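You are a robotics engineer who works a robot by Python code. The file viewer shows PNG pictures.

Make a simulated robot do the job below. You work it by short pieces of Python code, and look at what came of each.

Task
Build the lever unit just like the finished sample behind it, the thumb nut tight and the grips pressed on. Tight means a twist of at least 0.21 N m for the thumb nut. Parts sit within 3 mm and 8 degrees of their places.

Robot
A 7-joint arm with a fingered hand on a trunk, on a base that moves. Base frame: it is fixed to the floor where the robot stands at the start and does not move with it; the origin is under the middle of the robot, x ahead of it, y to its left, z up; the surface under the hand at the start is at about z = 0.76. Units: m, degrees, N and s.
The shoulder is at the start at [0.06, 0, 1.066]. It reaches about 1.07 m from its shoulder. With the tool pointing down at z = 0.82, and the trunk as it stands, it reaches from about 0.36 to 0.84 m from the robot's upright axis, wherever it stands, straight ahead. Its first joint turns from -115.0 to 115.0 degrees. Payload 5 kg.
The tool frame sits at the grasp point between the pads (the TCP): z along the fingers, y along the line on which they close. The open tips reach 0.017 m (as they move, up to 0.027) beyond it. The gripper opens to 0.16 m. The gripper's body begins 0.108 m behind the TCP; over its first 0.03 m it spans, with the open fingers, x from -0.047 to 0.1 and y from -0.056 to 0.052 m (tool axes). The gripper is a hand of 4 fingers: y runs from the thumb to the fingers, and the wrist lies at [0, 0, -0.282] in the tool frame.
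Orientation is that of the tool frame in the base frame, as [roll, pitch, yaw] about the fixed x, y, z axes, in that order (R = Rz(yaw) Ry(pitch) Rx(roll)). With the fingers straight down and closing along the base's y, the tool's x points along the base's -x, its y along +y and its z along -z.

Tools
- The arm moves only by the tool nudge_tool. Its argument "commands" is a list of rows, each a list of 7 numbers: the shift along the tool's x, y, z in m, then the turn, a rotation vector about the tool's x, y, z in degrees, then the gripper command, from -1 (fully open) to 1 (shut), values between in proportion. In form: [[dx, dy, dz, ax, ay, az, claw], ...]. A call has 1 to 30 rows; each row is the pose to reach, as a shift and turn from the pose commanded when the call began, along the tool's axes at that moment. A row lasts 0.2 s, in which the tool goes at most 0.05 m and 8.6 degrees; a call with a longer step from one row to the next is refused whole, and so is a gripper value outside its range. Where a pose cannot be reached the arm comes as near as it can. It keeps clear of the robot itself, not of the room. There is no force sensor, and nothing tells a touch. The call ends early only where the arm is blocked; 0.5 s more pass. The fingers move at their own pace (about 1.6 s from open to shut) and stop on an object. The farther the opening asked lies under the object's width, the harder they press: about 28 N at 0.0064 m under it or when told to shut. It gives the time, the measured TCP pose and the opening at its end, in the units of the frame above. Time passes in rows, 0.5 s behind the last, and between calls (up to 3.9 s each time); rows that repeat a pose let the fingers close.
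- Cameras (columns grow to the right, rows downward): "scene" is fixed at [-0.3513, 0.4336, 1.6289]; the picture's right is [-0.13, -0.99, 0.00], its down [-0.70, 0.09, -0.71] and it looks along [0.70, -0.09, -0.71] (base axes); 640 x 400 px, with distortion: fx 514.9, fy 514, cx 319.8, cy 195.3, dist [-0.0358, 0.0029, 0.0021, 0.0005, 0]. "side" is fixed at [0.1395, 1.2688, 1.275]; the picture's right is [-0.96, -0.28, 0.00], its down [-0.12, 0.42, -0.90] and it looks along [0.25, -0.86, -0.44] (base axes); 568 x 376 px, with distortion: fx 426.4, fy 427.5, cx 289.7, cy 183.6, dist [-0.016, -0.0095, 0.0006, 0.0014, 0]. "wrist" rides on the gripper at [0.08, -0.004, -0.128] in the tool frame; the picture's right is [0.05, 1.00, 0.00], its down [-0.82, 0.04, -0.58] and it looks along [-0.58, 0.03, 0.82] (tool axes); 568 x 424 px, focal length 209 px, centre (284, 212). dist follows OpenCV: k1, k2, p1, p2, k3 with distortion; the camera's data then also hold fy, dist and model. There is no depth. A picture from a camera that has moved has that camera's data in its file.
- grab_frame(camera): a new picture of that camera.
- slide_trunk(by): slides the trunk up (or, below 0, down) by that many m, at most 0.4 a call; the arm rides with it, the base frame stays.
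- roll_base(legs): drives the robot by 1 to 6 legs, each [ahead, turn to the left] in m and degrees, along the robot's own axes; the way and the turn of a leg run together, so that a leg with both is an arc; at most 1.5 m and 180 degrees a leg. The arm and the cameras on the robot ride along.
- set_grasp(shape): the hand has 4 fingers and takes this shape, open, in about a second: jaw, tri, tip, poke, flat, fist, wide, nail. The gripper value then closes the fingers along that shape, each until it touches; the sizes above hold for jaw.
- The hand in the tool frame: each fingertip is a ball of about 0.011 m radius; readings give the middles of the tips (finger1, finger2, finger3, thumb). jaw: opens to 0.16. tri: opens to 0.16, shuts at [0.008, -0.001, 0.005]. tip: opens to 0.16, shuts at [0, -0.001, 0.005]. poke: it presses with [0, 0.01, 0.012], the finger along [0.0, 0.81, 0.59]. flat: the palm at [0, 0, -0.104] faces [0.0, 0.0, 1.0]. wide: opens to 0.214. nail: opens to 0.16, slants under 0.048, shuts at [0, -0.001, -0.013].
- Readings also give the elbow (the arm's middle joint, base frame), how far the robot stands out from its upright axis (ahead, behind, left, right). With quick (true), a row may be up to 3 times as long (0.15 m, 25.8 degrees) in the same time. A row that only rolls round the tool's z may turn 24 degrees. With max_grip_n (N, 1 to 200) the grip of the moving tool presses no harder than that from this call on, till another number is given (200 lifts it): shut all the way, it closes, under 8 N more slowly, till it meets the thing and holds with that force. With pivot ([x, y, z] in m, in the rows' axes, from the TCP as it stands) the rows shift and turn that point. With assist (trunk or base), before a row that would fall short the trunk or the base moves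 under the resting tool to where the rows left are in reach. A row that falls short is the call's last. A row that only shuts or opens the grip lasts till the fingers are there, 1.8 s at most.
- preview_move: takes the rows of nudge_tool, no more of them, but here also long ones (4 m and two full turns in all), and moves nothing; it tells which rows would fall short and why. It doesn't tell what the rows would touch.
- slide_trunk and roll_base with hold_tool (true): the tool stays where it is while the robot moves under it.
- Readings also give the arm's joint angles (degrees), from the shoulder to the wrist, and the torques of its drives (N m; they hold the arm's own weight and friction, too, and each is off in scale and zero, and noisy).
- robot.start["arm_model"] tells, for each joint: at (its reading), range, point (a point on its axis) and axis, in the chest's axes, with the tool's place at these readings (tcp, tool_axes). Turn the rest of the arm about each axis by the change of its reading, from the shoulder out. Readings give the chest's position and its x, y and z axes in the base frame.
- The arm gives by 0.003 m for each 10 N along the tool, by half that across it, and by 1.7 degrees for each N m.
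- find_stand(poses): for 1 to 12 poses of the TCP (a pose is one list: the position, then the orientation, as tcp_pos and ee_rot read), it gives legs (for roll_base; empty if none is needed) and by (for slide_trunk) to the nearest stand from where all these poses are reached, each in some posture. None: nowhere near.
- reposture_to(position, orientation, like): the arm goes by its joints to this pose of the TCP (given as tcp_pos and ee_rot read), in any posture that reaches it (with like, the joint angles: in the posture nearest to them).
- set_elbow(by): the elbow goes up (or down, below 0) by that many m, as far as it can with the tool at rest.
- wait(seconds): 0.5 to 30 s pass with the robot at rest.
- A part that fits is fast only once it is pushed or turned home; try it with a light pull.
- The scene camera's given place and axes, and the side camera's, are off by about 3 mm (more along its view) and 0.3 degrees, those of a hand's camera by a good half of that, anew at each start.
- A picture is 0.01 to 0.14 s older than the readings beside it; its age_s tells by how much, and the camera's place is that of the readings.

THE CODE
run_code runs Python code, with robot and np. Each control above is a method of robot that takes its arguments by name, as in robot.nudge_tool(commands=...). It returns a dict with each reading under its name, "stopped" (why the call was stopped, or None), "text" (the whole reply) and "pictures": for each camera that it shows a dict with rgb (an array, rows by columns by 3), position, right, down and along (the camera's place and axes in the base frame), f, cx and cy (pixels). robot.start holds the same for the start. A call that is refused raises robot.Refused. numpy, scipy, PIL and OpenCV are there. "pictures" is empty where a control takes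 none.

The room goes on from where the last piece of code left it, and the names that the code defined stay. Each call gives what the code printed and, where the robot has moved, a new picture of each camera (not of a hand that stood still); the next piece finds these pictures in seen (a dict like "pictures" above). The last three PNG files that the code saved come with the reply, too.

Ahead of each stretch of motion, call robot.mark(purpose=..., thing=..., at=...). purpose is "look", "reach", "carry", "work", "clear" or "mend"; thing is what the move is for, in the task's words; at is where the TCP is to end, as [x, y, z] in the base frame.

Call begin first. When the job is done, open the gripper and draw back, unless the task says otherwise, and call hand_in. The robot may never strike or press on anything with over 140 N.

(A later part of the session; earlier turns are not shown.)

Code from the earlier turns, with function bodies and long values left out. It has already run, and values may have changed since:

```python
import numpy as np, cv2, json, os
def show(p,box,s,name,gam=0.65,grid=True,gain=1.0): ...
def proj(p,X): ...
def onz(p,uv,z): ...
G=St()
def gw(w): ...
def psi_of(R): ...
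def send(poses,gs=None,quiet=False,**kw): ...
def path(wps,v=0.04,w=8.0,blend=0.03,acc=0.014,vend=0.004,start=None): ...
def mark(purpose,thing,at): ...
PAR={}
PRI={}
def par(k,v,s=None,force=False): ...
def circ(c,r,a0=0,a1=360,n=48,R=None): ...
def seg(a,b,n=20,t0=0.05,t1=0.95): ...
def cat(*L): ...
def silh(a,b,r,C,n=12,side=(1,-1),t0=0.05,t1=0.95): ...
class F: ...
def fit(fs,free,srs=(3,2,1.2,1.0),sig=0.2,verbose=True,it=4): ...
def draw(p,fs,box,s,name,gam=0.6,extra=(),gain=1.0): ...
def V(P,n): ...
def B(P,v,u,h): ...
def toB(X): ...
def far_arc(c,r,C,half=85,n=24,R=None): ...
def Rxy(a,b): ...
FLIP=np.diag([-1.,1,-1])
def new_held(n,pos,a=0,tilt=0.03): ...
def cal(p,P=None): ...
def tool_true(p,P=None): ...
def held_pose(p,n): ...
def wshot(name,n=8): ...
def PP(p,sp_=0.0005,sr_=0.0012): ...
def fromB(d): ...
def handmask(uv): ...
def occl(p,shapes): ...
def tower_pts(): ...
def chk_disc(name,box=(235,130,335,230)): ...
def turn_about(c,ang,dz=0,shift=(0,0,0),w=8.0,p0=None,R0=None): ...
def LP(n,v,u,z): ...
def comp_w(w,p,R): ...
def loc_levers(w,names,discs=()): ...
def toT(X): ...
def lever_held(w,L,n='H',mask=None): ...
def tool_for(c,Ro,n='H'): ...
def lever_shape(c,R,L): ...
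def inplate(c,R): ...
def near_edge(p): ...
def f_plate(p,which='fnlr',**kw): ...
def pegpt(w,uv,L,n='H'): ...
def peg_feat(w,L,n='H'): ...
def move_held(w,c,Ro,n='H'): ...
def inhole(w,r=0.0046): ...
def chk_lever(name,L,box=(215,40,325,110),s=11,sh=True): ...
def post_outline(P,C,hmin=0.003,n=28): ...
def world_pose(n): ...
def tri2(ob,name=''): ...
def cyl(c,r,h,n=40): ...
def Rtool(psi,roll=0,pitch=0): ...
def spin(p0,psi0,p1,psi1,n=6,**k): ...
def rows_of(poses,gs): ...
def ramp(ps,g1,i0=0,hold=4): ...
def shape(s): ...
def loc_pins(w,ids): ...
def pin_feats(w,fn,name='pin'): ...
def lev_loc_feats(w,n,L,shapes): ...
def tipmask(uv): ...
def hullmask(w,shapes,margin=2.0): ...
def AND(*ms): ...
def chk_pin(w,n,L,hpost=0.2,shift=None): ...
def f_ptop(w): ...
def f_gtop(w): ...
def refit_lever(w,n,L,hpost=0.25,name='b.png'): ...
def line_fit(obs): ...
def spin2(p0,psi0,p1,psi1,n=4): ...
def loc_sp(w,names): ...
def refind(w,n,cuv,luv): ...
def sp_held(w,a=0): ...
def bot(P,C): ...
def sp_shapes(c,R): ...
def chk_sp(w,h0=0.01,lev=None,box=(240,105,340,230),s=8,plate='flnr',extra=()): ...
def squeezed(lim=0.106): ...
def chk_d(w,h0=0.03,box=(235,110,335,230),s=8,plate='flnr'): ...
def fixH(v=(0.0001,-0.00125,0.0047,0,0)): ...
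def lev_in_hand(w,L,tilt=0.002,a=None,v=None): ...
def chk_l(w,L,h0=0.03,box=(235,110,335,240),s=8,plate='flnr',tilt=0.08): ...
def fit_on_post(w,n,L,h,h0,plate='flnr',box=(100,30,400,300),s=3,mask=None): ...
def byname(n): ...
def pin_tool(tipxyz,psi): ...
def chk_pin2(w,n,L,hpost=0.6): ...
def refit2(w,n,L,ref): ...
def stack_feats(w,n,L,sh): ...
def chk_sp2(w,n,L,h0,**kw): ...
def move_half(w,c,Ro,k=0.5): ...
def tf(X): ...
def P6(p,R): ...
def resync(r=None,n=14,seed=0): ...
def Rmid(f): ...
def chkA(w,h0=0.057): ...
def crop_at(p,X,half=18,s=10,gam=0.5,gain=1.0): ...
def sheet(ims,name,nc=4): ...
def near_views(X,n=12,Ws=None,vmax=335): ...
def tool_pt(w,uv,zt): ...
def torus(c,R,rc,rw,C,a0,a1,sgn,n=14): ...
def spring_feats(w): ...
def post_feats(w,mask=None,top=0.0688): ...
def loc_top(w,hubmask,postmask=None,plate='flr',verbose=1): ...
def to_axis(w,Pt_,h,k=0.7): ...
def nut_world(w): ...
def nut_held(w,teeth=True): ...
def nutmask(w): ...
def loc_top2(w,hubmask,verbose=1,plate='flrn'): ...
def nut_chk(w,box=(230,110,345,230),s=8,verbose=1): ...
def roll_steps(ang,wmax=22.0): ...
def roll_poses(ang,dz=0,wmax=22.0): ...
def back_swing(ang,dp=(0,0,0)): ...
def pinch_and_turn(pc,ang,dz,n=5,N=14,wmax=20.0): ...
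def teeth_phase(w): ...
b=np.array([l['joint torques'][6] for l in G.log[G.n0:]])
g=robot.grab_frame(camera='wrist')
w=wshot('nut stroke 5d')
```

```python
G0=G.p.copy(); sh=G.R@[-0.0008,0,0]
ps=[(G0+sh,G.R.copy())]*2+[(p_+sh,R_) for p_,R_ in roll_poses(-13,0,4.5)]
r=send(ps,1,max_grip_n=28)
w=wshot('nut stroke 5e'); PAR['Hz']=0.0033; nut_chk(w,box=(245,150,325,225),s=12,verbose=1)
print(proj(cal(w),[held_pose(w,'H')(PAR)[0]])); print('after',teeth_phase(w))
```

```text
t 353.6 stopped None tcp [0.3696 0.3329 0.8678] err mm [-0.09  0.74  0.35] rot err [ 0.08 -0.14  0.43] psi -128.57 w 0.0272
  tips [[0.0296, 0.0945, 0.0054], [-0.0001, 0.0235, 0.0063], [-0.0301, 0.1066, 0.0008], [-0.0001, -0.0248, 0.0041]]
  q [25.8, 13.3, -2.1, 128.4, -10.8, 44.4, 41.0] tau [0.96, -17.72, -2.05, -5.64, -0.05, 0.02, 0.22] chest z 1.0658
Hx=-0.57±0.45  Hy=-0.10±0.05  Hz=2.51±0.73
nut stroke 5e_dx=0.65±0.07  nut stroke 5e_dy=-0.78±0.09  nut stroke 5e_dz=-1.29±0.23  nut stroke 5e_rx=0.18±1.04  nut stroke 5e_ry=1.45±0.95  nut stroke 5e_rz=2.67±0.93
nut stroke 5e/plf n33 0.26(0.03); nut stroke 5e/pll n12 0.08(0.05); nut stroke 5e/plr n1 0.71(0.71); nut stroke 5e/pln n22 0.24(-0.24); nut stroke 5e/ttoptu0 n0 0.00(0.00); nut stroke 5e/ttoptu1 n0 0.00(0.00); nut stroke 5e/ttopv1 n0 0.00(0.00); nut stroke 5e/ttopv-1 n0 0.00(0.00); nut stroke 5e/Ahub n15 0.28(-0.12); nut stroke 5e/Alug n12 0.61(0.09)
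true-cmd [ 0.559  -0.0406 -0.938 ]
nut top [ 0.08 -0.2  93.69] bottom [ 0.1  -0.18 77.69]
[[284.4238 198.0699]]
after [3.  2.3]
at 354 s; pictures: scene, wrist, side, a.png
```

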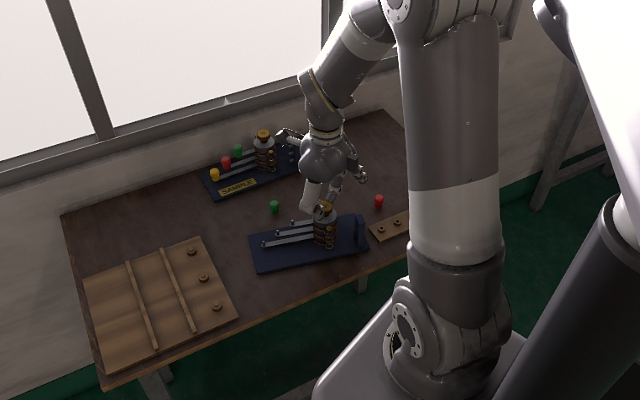

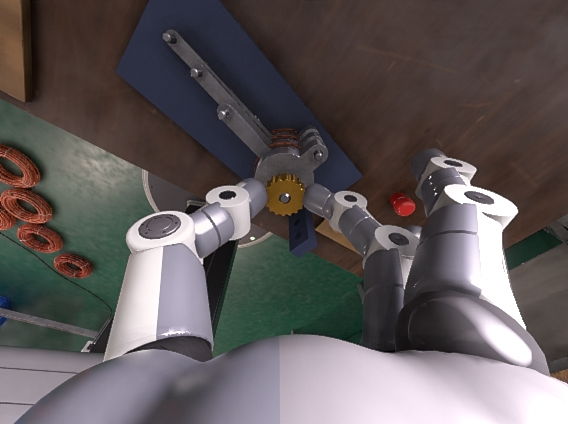

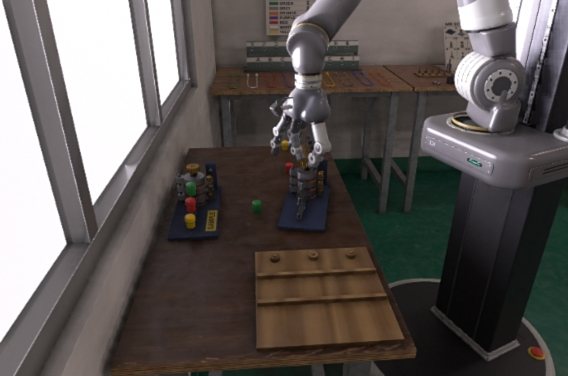

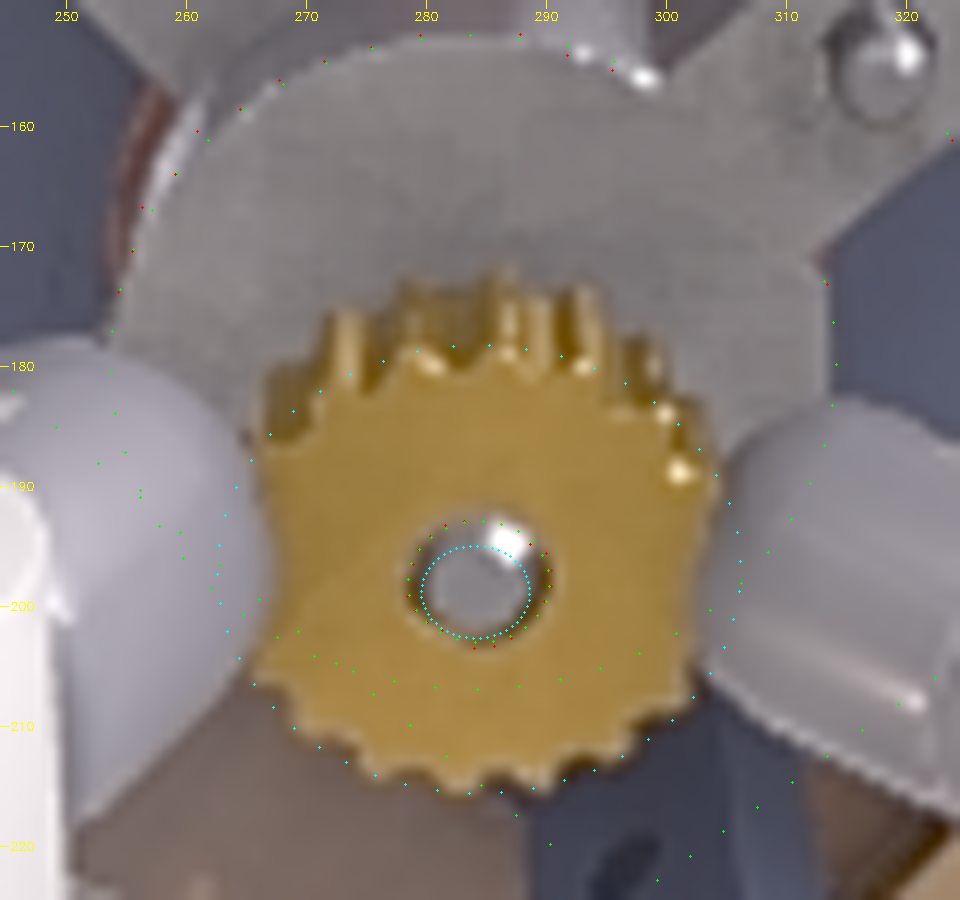

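```python
Xg=np.array([0.464,0.434,0.778]); Xr=np.array([0.4525,0.194,0.778]); Xy=np.array([0.517,0.024,0.778])
ims=[crop_at(byname(n),Xg,30,6,0.55,1.1) for n in ['nut stroke 5c','nut stroke 5b','A released','nut stroke 1']]
ims+=[crop_at(byname(n),Xr,30,6,0.55,1.1) for n in ['above nut','A down','nut stroke 5c','lift pin3']]
ims+=[crop_at(byname(n),Xy,30,6,0.55,1.1) for n in ['above nut','spring on thread','nut stroke 5c','spring released']]
sheet(ims,'a.png',4)
ims=[show(byname('A released'),(260,280,345,345),9,None,gam=0.6),show(byname('lift spring'),(235,280,320,345),9,None,gam=0.6),show(byname('nut stroke 2'),(0,215,85,280),9,None,gam=0.6),show(byname('nut stroke 2'),(35,215,120,280),9,None,gam=0.6)]
sheet(ims,'b.png',2)
```

```text
at 354 s; pictures: a.png, b.png
```

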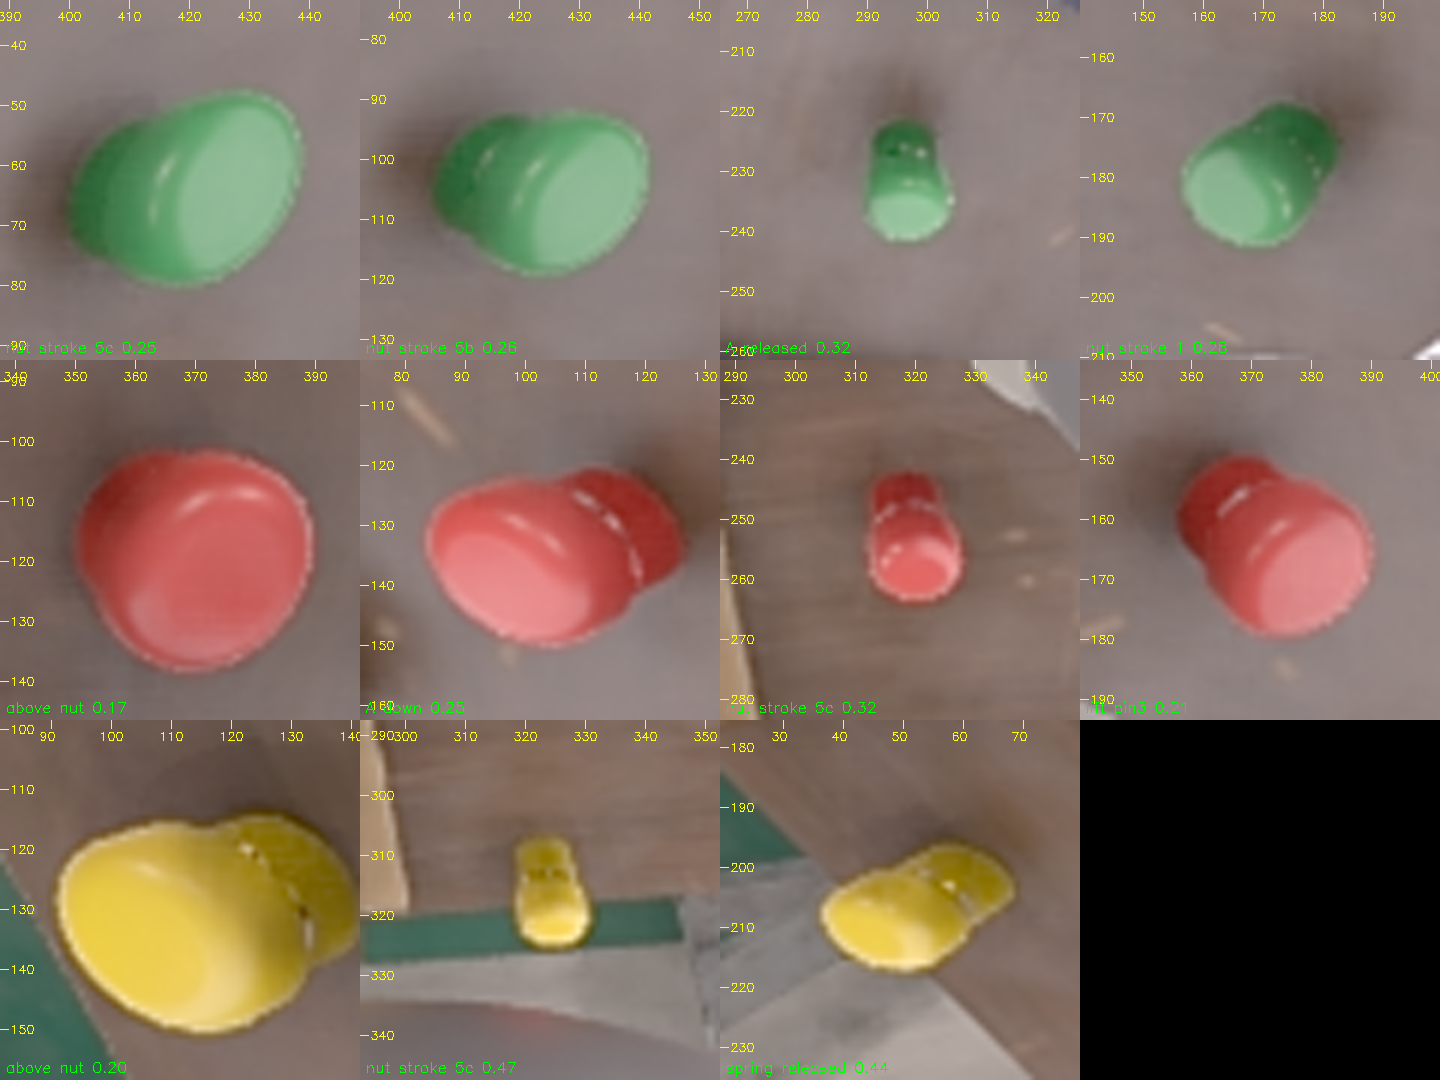

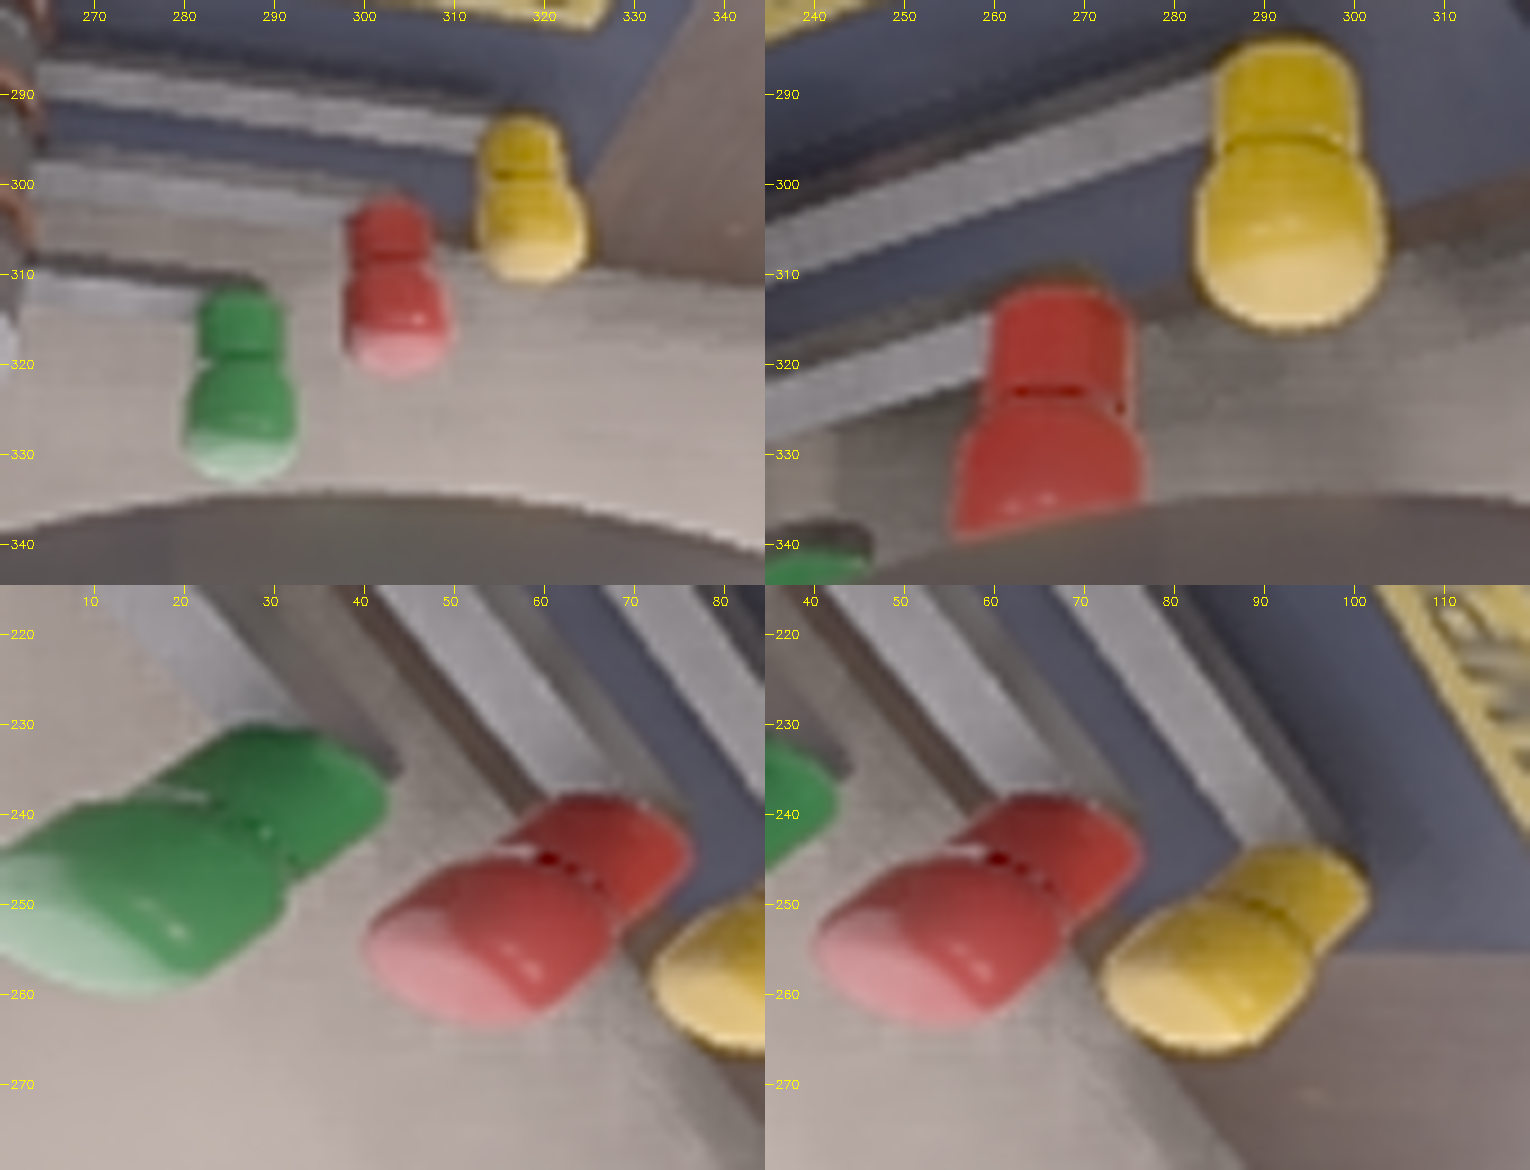

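```python
print(G.p, psi_of(G.R), G.g)
print({k:round(float(PAR[k])*1e3,2) for k in PAR if k in('peg_h','peg_r','LLl','LMl','LSl','h1','hp','th','tu0','tu1','tv','tw','th_r','guide_h','sh_h')})
```

```text
[0.3697 0.3321 0.8674] -129.00000000000017 1
{'sh_h': 75.0, 'guide_h': 76.29, 'tv': -35.91, 'tw': 12.89, 'tu0': -58.11, 'tu1': -71.96, 'th': 74.07, 'h1': 14.39, 'hp': 22.98, 'th_r': 4.27, 'peg_h': 11.0, 'peg_r': 3.0, 'LLl': 131.5, 'LMl': 100.0, 'LSl': 68.0}
at 354 s; pictures: none, as the robot has not moved
```

```python
for k,v,s_ in [('gH',0.029,0.002),('gnr',0.0085,0.001),('gnh',0.012,0.002),('gR',0.011,0.001),('gth',0.0045,0.002),('gtr',0.003,0.0015),('glr',0.002,0.0015),('glh',0.009,0.003)]: par(k,v,s_,True)
def gprof(P):
    """(r,h,nr,nh) of neck and head, h from the bottom"""
    neck=[(P['gnr'],h,1,0) for h in np.linspace(0.0015,P['gnh']-0.001,7)]
    hm=P['gH']-P['gth']; head=[]
    for t in np.radians(np.linspace(-85,-5,12)):   # lower quarter ellipse
        n=np.array([np.cos(t)/P['glr'],np.sin(t)/P['glh']]); n/=np.linalg.norm(n); head.append((P['gR']-P['glr']+P['glr']*np.cos(t),hm+P['glh']*np.sin(t),*n))
    for t in np.radians(np.linspace(0,80,10)):
        n=np.array([np.cos(t)/P['gtr'],np.sin(t)/P['gth']]); n/=np.linalg.norm(n); head.append((P['gR']-P['gtr']+P['gtr']*np.cos(t),hm+P['gth']*np.sin(t),*n))
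    return np.array(neck),np.array(head)
def head_sil(c,R,P,C,n=40):
    """outline of the convex head: support points in n directions about the view ray; c = bottom centre"""
    hm=P['gH']-P['gth']; o=c+R[:,2]*hm; d=o-C; D=np.linalg.norm(d); d/=D
    e1=R[:,2]-d*(d@R[:,2]); e1/=np.linalg.norm(e1); e2=np.cross(d,e1); a=np.radians(np.arange(n)*360/n+4.5)
    N0=np.outer(np.cos(a),e1)+np.outer(np.sin(a),e2); Tn=-np.outer(np.sin(a),e1)+np.outer(np.cos(a),e2); N=N0
    for _ in range(3):
        nl=N@R; nr=np.hypot(nl[:,0],nl[:,1]); nh=nl[:,2]; ar=np.where(nh>0,P['gtr'],P['glr']); ah=np.where(nh>0,P['gth'],P['glh'])
        s=np.sqrt((ar*nr)**2+(ah*nh)**2); r=P['gR']-ar+ar*ar*nr/s; h=ah*ah*nh/s
        X=o+np.c_[nl[:,0]/nr*r,nl[:,1]/nr*r,h]@R.T
        ry=X-C; ry/=np.linalg.norm(ry,axis=1)[:,None]; N=N0-ry*(N0*ry).sum(1)[:,None]; N/=np.linalg.norm(N,axis=1)[:,None]
    return X,Tn
def grip_feats(p,pose,name,mask=None):
    def near_rim(P,C):
        c,R=pose(P); d=R.T@(C-c); a=np.degrees(np.arctan2(d[1],d[0])); return circ(c,P['gnr'],a-75,a+75,14,R)
    def sides(P,C): c,R=pose(P); return silh(c,c+R[:,2]*P['gnh'],P['gnr'],C,6,t0=0.1,t1=0.9)
    def head(P,C): c,R=pose(P); return head_sil(c,R,P,C)
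    q=cal(p)
    def inside(X,uv,mg):
        h=cv2.convexHull(proj(q,X).astype(np.float32)); return np.array([cv2.pointPolygonTest(h,(float(u),float(v)),True)>-mg for u,v in uv])
    def m_neck(uv): c,R=pose(PAR); return ~inside(head_sil(c,R,PAR,cal(p)['position'])[0],uv,1.2)&(True if mask is None else mask(uv))
    def m_head(uv): c,R=pose(PAR); return ~inside(np.vstack([circ(c,PAR['gnr'],R=R)[0],circ(c+R[:,2]*PAR['gnh'],PAR['gnr'],R=R)[0]]),uv,1.0)&(True if mask is None else mask(uv))
    return [F(p,near_rim,name=name+'rim',mask=m_neck),F(p,sides,name=name+'side',mask=m_neck),F(p,head,name=name+'head',mask=m_head)]
def up_pose(n): return lambda P:(V(P,n),np.eye(3))
for n,X in (('Gg',(0.464,0.434,0.76)),('Gr',(0.4535,0.195,0.76)),('Gy',(0.518,0.025,0.76))):
    par(n+'x',X[0],None,True);par(n+'y',X[1],None,True);par(n+'z',0.7601,0.0003,True)
views={'Gg':['nut stroke 5c','nut stroke 5b','A released','nut stroke 1'],'Gr':['above nut','A down','nut stroke 5c','lift pin3'],'Gy':['above nut','at nut','lift nut','spring released']}
fs=[]
for n,vs in views.items():
    for v_ in vs: fs+=grip_feats(byname(v_),up_pose(n),n)
ks=sum([PP(byname(n),0.0006,0.001) for n in ['A released','above nut','at nut','lift nut','lift pin3']],[])
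pos=[n+k for n in views for k in 'xyz']
fit(fs,pos,srs=(4,3,2),verbose=1)
fit(fs,pos+ks+['gH','gnr','gnh','gR','gth','gtr','glr','glh'],srs=(2,1.5,1,1),verbose=0)
print({k:round(PAR[k]*1e3,2) for k in pos+['gH','gnr','gnh','gR','gth','gtr','glr','glh']})
ims=[]
for n,vs in views.items():
    for v_ in vs:
        p=byname(v_); uv=proj(cal(p),[V(PAR,n)+[0,0,0.016]])[0]; x0,y0=max(0,int(uv[0])-36),max(0,int(uv[1])-36)
        ims.append(draw(p,[f for f in fs if f.name.startswith(n)],(x0,y0,x0+72,y0+72),5,None))
sheet(ims,'a.png',4)
```

```text
Ggx=465.22±0.05  Ggy=433.58±0.03  Ggz=759.19±0.08  Grx=453.71±0.02  Gry=194.85±0.02  Grz=759.58±0.04  Gyx=518.65±0.06  Gyy=25.42±0.08  Gyz=759.97±0.10
{'Ggx': np.float64(465.51), 'Ggy': np.float64(433.62), 'Ggz': np.float64(760.86), 'Grx': np.float64(453.89), 'Gry': np.float64(194.57), 'Grz': np.float64(761.17), 'Gyx': np.float64(518.83), 'Gyy': np.float64(24.45), 'Gyz': np.float64(760.95), 'gH': np.float64(27.44), 'gnr': np.float64(9.0), 'gnh': np.float64(12.0), 'gR': np.float64(11.12), 'gth': np.float64(5.53), 'gtr': np.float64(4.96), 'glr': np.float64(0.18), 'glh': np.float64(6.36)}
at 354 s; pictures: a.png
```

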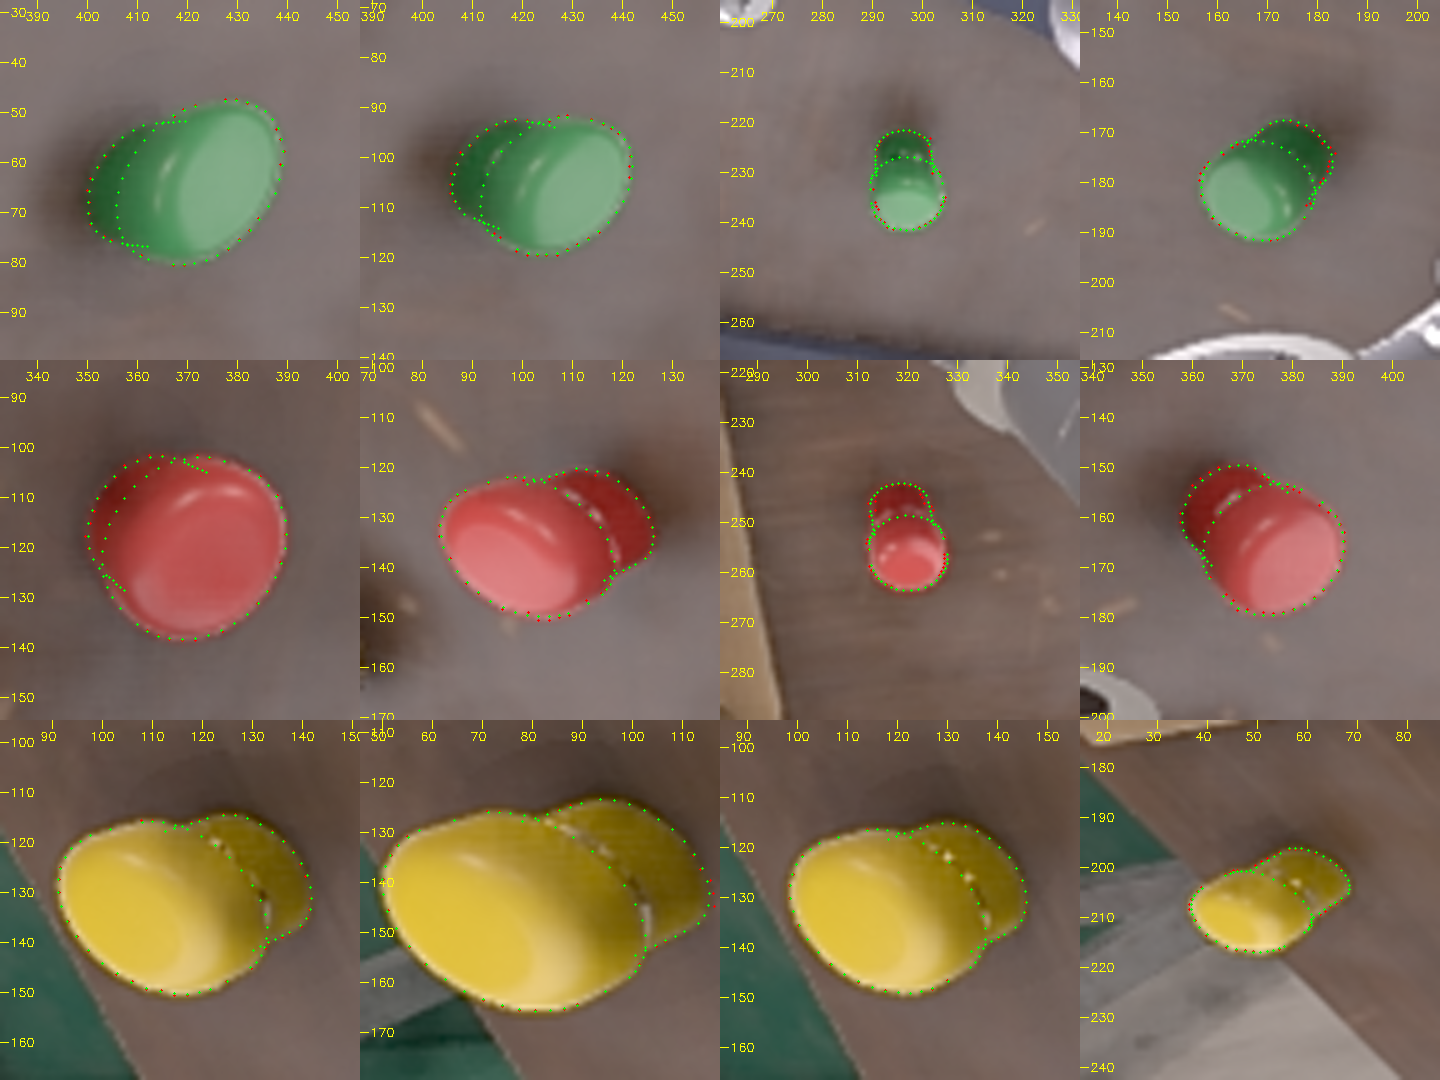

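```python
for k in ['gH','gnr','gnh','gR','gth','gtr','glr','glh']: PRI[k]=(PAR[k],1e-5)
for n,X in (('Sgg',(0.5935,0.5075,0.8265)),('Sgr',(0.581,0.537,0.8035)),('Sgy',(0.569,0.567,0.7805))):
    for k,v in zip('xyz',X): par(n+k,v,None,True)
sv={'Sgg':['A released','nut stroke 2','nut stroke 3b','spring released'],'Sgr':['A released','nut stroke 2','nut stroke 3b','start'],'Sgy':['A released','nut stroke 2','lift spring','start']}
fs=[]
for n,vs in sv.items():
    for v_ in vs: fs+=grip_feats(byname(v_),up_pose(n),n,mask=lambda uv:(uv[:,0]>3))
fit(fs,[n+k for n in sv for k in 'xyz'],srs=(3,2,1.2,1),verbose=1)
for n in sv: print(n,'bottom h',(PAR[n+'z']-B(PAR,0,0,0)[2])*1e3,'top h',(PAR[n+'z']+PAR['gH']-B(PAR,0,0,0)[2])*1e3)
ims=[]
for n,vs in sv.items():
    for v_ in vs:
        p=byname(v_); uv=proj(cal(p),[V(PAR,n)+[0,0,0.016]])[0]; x0,y0=max(0,int(uv[0])-24),max(0,int(uv[1])-24)
        ims.append(draw(p,[f for f in fs if f.name.startswith(n)],(x0,y0,x0+48,y0+48),7,None))
sheet(ims,'a.png',4)
# my pegs
PEG={'g':(0.068,0.0552),'r':(0.100,0.0322),'y':(0.1315,0.0092)}
for k,(u,h) in PEG.items(): par('P'+k+'v',0,0.004,True);par('P'+k+'u',u,0.001,True);par('P'+k+'h',h,0.0007,True)
def pegB(P,k,dh=0): return B(P,P['P'+k+'v'],P['P'+k+'u'],P['P'+k+'h']+dh)
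def peg_feats(p,k,mask=None,arm=True):
    def top(P,C): return far_arc(pegB(P,k,P['peg_h']-0.0003),P['peg_r'],C,100,12)
    def sides(P,C): return silh(pegB(P,k),pegB(P,k,P['peg_h']),P['peg_r'],C,5,t0=0.1,t1=0.85)
    def arms(P,C):
        a=B(P,0,0,P['P'+k+'h']); b=pegB(P,k); d=(b-a)/np.linalg.norm(b-a); e=np.cross(d,[0,0,1.]); out=[]
        for s in(1,-1):
            low=(C-b)@e*s>P['arm_w']; dz=np.array([0,0,-0.005*0]); out.append(seg(b-d*0.026+s*e*P['arm_w']+dz,b-d*0.002+s*e*P['arm_w']+dz,8))
        return cat(*out)
    fs=[F(p,top,name='pegtop'+k,mask=mask),F(p,sides,name='pegside'+k,mask=mask,w=0.6)]
    if arm: fs.append(F(p,arms,name='arm'+k,mask=mask,w=0.6))
    return fs
pv=['nut stroke 5e','nut stroke 5d','nut stroke 5c','nut stroke 5a']; fs=[]
for v_ in pv:
    for k in PEG: fs+=peg_feats(byname(v_),k,mask=lambda uv:uv[:,1]>3)
fit(fs,['P'+k+a for k in PEG for a in 'vuh'],srs=(3,2,1.2,1),verbose=1)
ims=[draw(byname('nut stroke 5e'),fs,(140,15,280,155),6,None),draw(byname('nut stroke 5c'),fs,(225,0,365,140),6,None)]
sheet(ims,'b.png',2)
```

```text
Sggx=595.54±0.11  Sggy=507.87±0.13  Sggz=825.77±0.09  Sgrx=583.32±0.14  Sgry=538.38±0.20  Sgrz=801.82±0.14  Sgyx=570.68±0.05  Sgyy=567.25±0.04  Sgyz=779.23±0.05
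Sgg bottom h 55.49243447043639 top h 82.93663047062839
Sgr bottom h 31.550570579394254 top h 58.99476657958624
Sgy bottom h 8.954822749709045 top h 36.39901874990103
Pgv=3.27±0.03  Pgu=68.53±0.03  Pgh=53.73±0.10  Prv=1.05±0.05  Pru=98.67±0.06  Prh=36.74±0.15  Pyv=2.19±0.04  Pyu=132.79±0.07  Pyh=6.01±0.14
at 354 s; pictures: a.png, b.png
```

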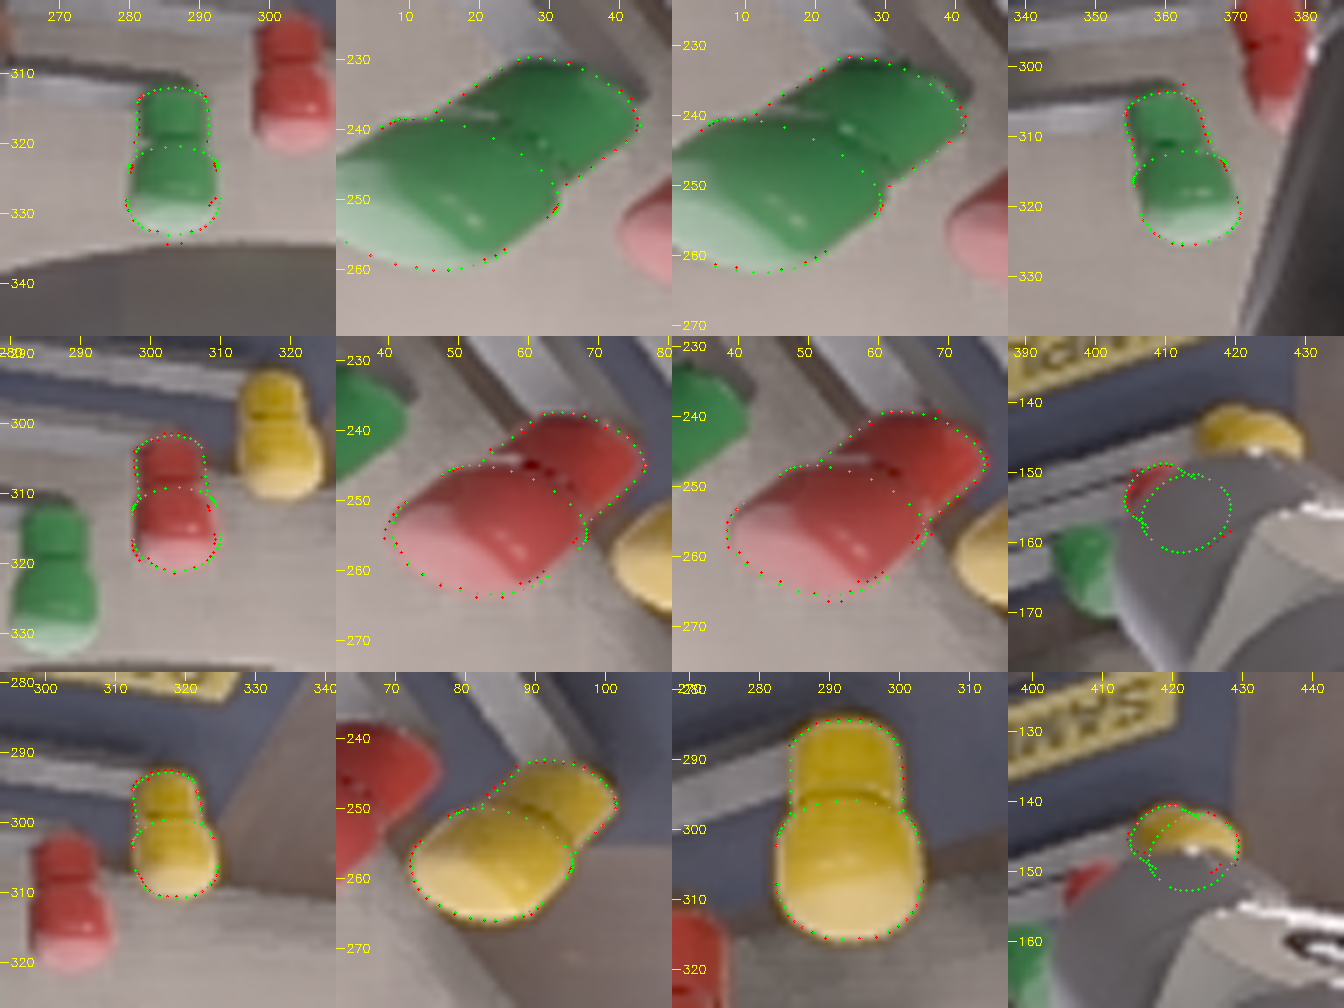

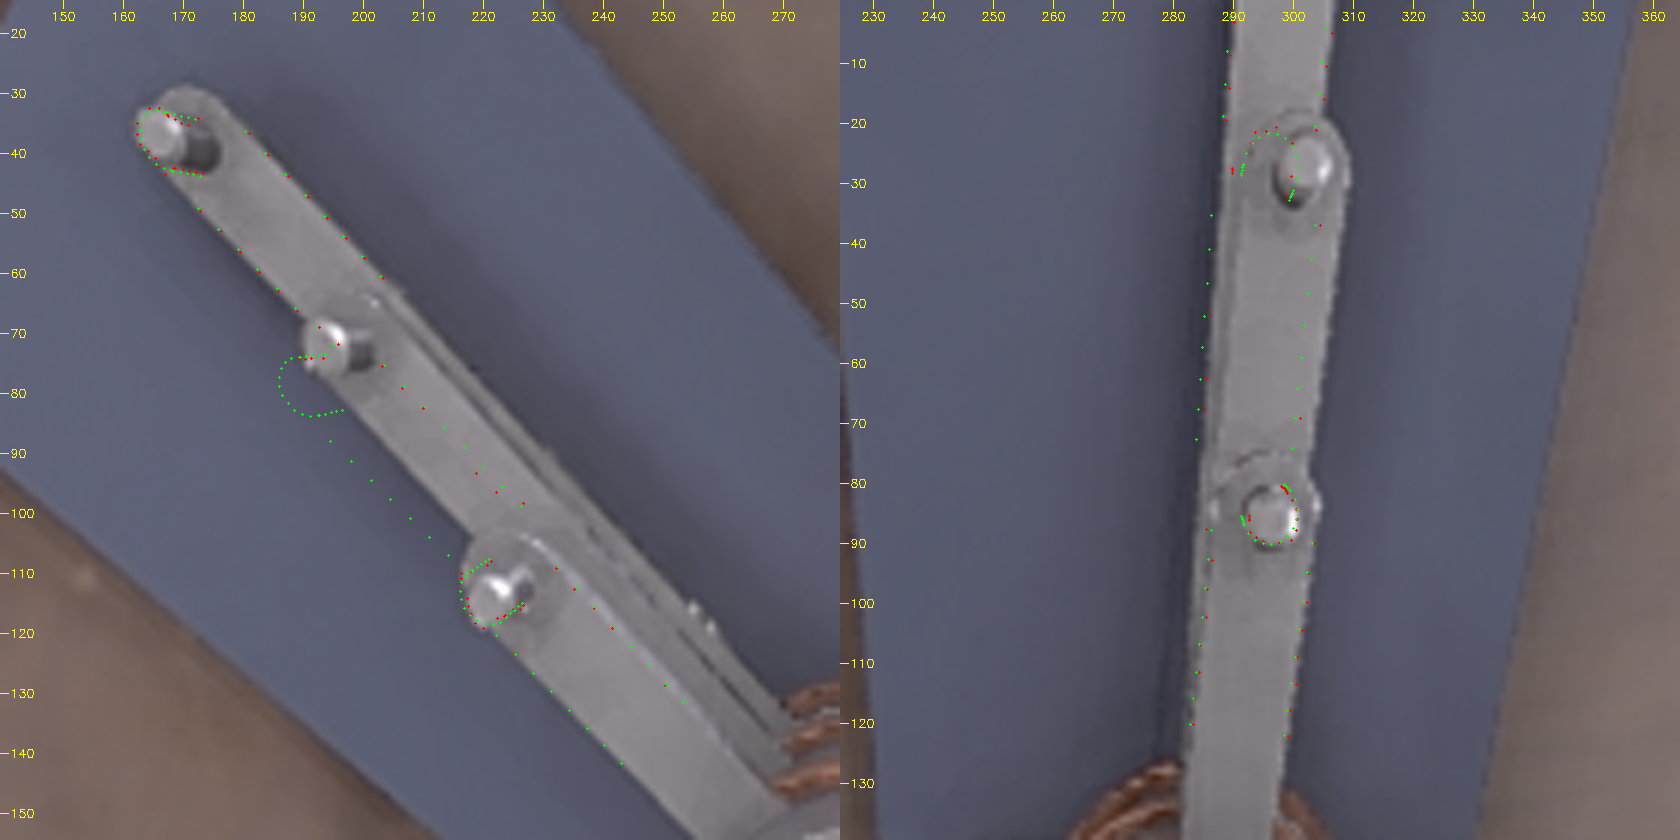

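```python
def pegs_from(p,uvs):
    out={}
    for k,uv in uvs.items():
        X=onz(cal(p),uv,B(PAR,0,0,PEG[k][1]+0.011)[2]); out[k]=(toB(X)*1e3).round(1)
    print(p['name'],out)
pegs_from(byname('nut stroke 5e'),{'y':(165.8,37),'r':(193.8,72.2),'g':(220.8,113.7)})
pegs_from(byname('nut stroke 5c'),{'r':(302,26.3),'g':(296.7,85.6)})
ims=[]
for n in ['spring released','nut stroke 3a','nut stroke 4a','nut stroke 4b','nut stroke 5a','nut stroke 5b','nut stroke 5d','nut stroke 5e']:
    p=byname(n); q=cal(p); X=np.array([B(PAR,0,u,h+0.011) for u,h in PEG.values()]); uv=proj(q,X); c=uv.mean(0); x0,y0=int(c[0])-55,max(0,int(c[1])-55)
    a=draw(p,[],(x0,y0,x0+110,y0+110),4,None,extra=[circ(x,0.003,n=12)[0] for x in X]); cv2.putText(a,n,(5,430),0,0.6,(0,255,0),1); ims.append(a)
sheet(ims,'a.png',4)
```

```text
nut stroke 5e {'y': array([  3. , 132.4,  20.2]), 'r': array([  5.3, 100.2,  43.2]), 'g': array([ 4.2, 68.4, 66.2])}
nut stroke 5c {'r': array([  4.9, 100.2,  43.2]), 'g': array([ 3.6, 68.3, 66.2])}
at 354 s; pictures: a.png
```

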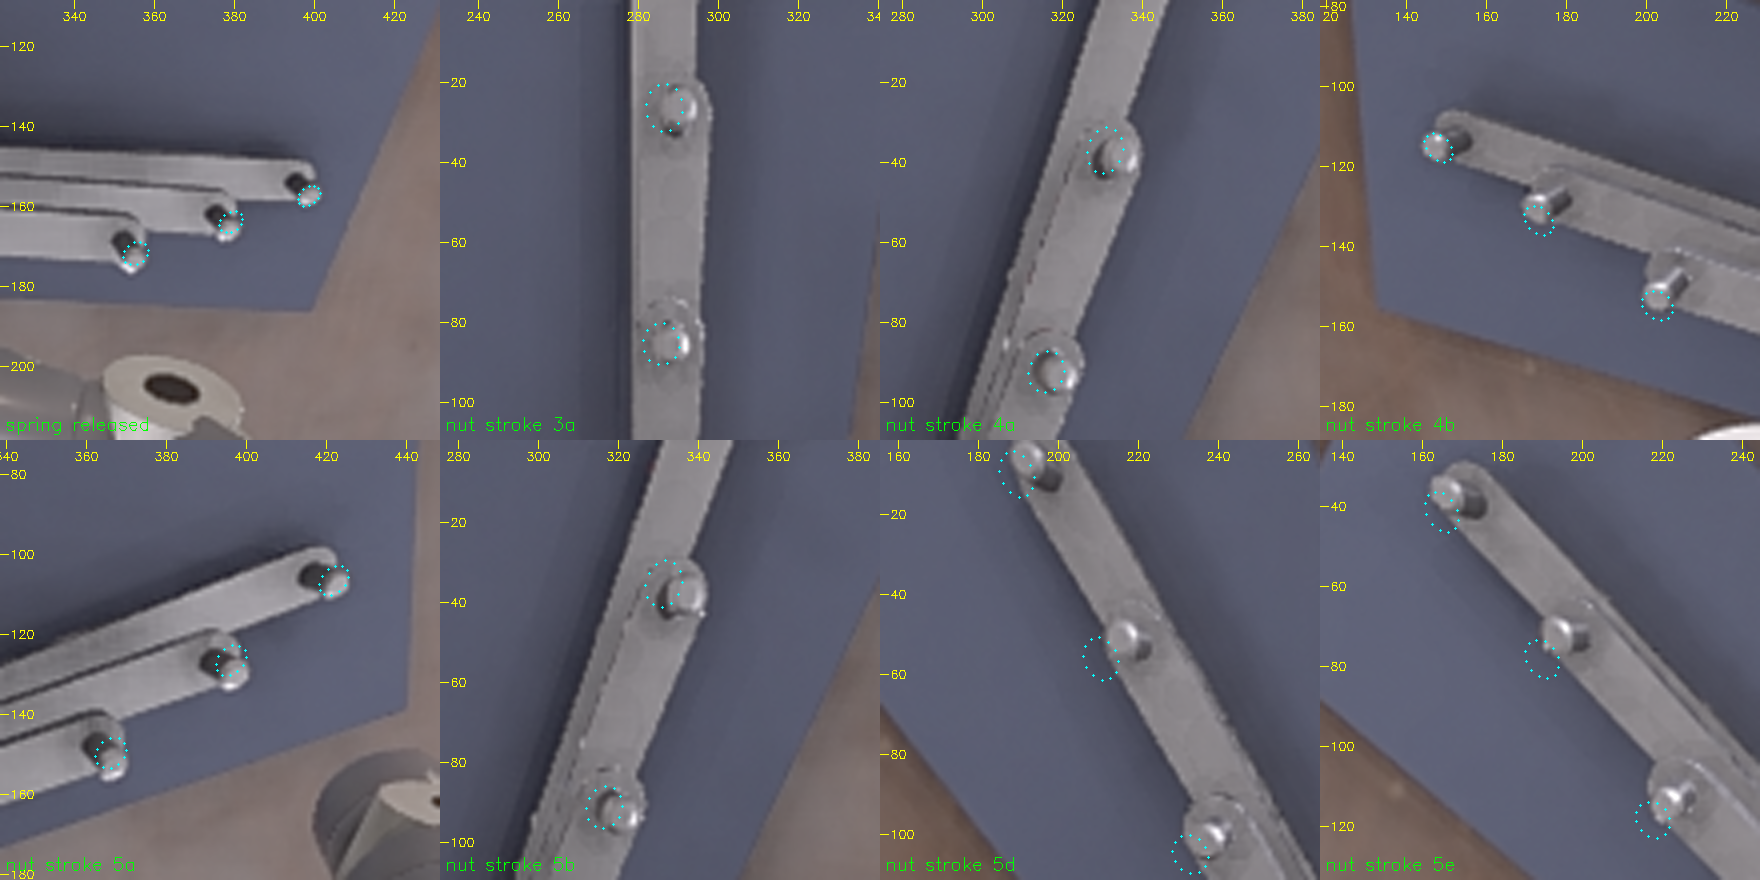

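```python
for k,(v_,u_) in {'y':(3.0,132.0),'r':(5.3,100.0),'g':(4.0,68.2)}.items():
    par('P'+k+'v',v_*1e-3,0.002,True); par('P'+k+'u',u_*1e-3,0.0006,True); par('P'+k+'h',PEG[k][1],0.0003,True)
Rg=Rtool(-153,3.0); PCg=np.array([0,-0.0006,0.005])   # pinch centre for the grips' heads
gc=V(PAR,'Gg')+[0,0,0.020]
ph=gc+[0,0,0.030]-Rg@PCg
mark('clear','thumb nut',np.r_[G.p[:2],0.895])
ps=[(G.p.copy(),G.R.copy())]*2
up=path([(np.r_[G.p[:2],0.897],Rtool(-131))],v=0.02,vend=0.012)
r=send(ps+up,[gw(0.036),gw(0.044)]+[gw(0.044)]*len(up),quiet=True)
mark('reach','green grip',gc-Rg@PCg)
ps=path([(np.array([0.435,0.405,0.893]),Rtool(-146,2)),(ph+[0,0,0.02],Rg),(ph,Rg,0.015)],v=0.04,blend=0.02); print(len(ps))
r=send(ps,gw(0.036))
w=wshot('above green')
PRI['Ggz']=(0.7609,0.0002); fs=grip_feats(w,up_pose('Gg'),'g'); fit(fs,['Ggx','Ggy','Ggz'],srs=(3,2,1),verbose=2)
tp,Rt=tool_true(w); print('head in tool',Rt.T@(V(PAR,'Gg')+[0,0,0.02]-tp)*1e3,'true-cmd',(tp-w['cp'])*1e3)
draw(w,fs,(235,135,335,225),10,'a.png')
```

```text
8
t 358.0 stopped None tcp [0.4678 0.4336 0.8176] err mm [2.18 0.24 1.74] rot err [-0.03 -0.02  0.24] psi -152.76 w 0.0356
  tips [[0.0297, 0.1245, -0.0145], [0.0008, 0.028, 0.006], [-0.0298, 0.1247, -0.0155], [-0.0004, -0.0305, 0.0044]]
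  q [13.8, 32.6, -5.5, 106.8, -12.5, 47.2, 74.7] tau [-0.5, -23.63, -1.27, -5.42, 0.08, -0.04, -0.08] chest z 1.0658
Ggx=464.98±0.09  Ggy=434.56±0.07  Ggz=761.23±0.18
above green/grim n14 0.21(-0.21); above green/gside n0 0.00(0.00); above green/ghead n28 0.15(0.15)
head in tool [-2.1021 -4.1238 36.2258] true-cmd [2.1827 0.2437 1.7437]
at 358 s; pictures: scene, wrist, side, a.png
```

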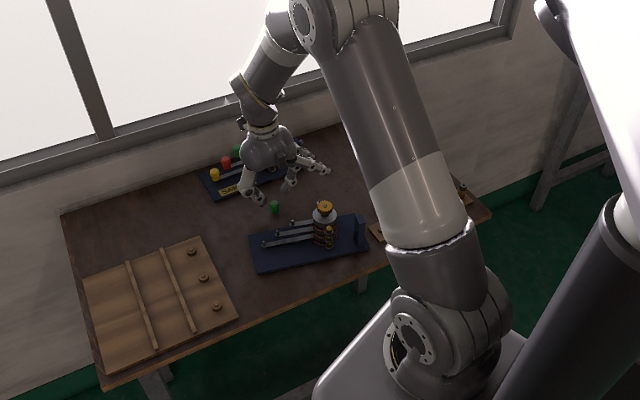

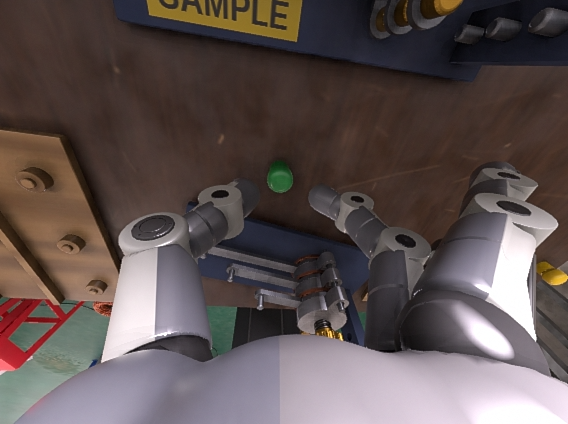

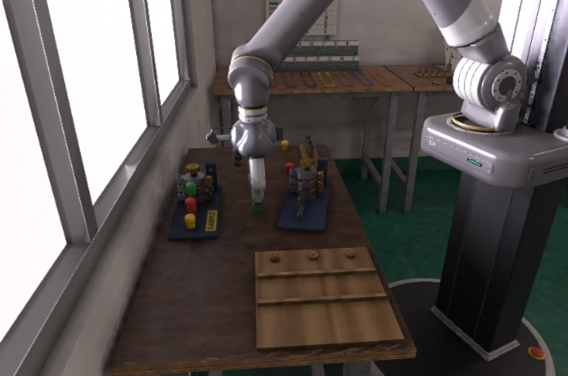

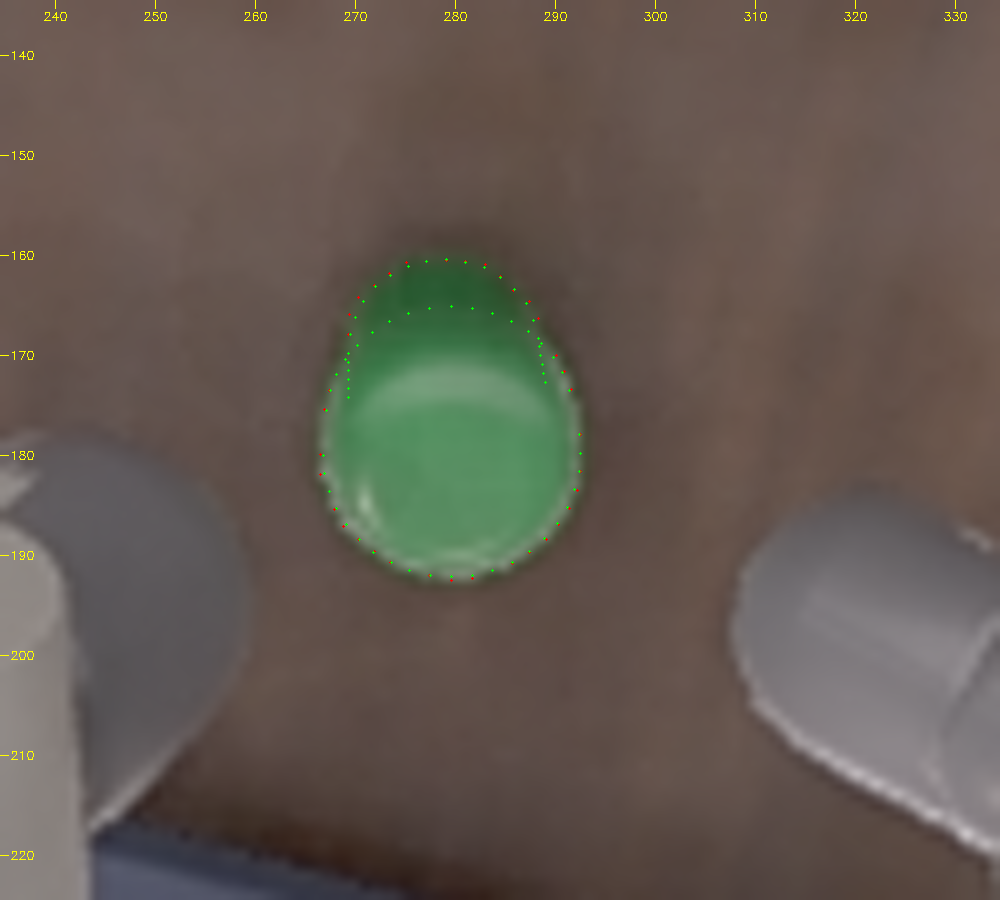

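```python
def grip_held_pose(w):
    return held_pose(w,'H')
def to_grip(w,n,Rg,k=0.6):
    tp,Rt=tool_true(w); off=tp-w['cp']; return V(PAR,n)+[0,0,0.020]-Rg@PCg-k*off
def set_held_from_world(w,n):
    tp,Rt=tool_true(w); c=Rt.T@(V(PAR,n)-tp); Rh=FLIP.T@Rt.T   # orientation of the world axes in the held frame
    z=Rh[:,2]; new_held('H',c,0,0.03)
    from scipy.optimize import least_squares
    s=least_squares(lambda x:(Rxy(x[0],x[1])[:,2]-z),[0,0]).x
    par('Hp',s[0],0.03,True); par('Hq',s[1],0.03,True); PRI['Hz']=(c[2],0.0005); return c,s
def look_grip(w,n):
    PRI[n+'z']=(0.7610,0.0002); fs=grip_feats(w,up_pose(n),'g',mask=sidemask); fit(fs,[n+k for k in 'xyz'],srs=(3,2,1),verbose=2)
    tp,Rt=tool_true(w); c=Rt.T@(V(PAR,n)+[0,0,0.02]-tp); t=w['tips']
    print('head in tool',c*1e3,'pinch mid',(t[1][0]+t[3][0])/2*1e3,(t[1][1]-0.0105+t[3][1]+0.0125)/2*1e3,'true-cmd',(tp-w['cp'])*1e3)
    draw(w,fs,(235,145,335,235),10,'a.png'); return c
sidemask=lambda uv:np.ones(len(uv),bool)
pc=to_grip(w,'Gg',Rg); mark('reach','green grip',pc)
r=send(path([(pc,Rg)],v=0.015,vend=0.003),gw(0.033))
w=wshot('at green'); c=look_grip(w,'Gg')
```

```text
t 359.1 stopped None tcp [0.4647 0.4339 0.7871] err mm [ 0.84 -0.21  1.88] rot err [-0.06  0.05  0.27] psi -152.73 w 0.0331
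  tips [[0.0294, 0.1249, -0.0151], [0.0, 0.0275, 0.0062], [-0.0298, 0.1247, -0.0155], [-0.0005, -0.0292, 0.0038]]
  q [14.8, 35.5, -4.0, 107.6, -12.4, 42.9, 77.0] tau [-0.19, -24.21, -0.76, -5.02, 0.04, -0.05, -0.12] chest z 1.0654
Ggx=464.76±0.09  Ggy=434.79±0.07  Ggz=761.46±0.17
at green/grim n12 0.34(-0.28); at green/gside n0 0.00(0.00); at green/ghead n28 0.12(0.10)
head in tool [ 0.5026 -1.0327  5.5909] pinch mid -0.25 0.15000000000000083 true-cmd [ 0.8399 -0.2105  1.8837]
at 359 s; pictures: scene, wrist, side, a.png
```

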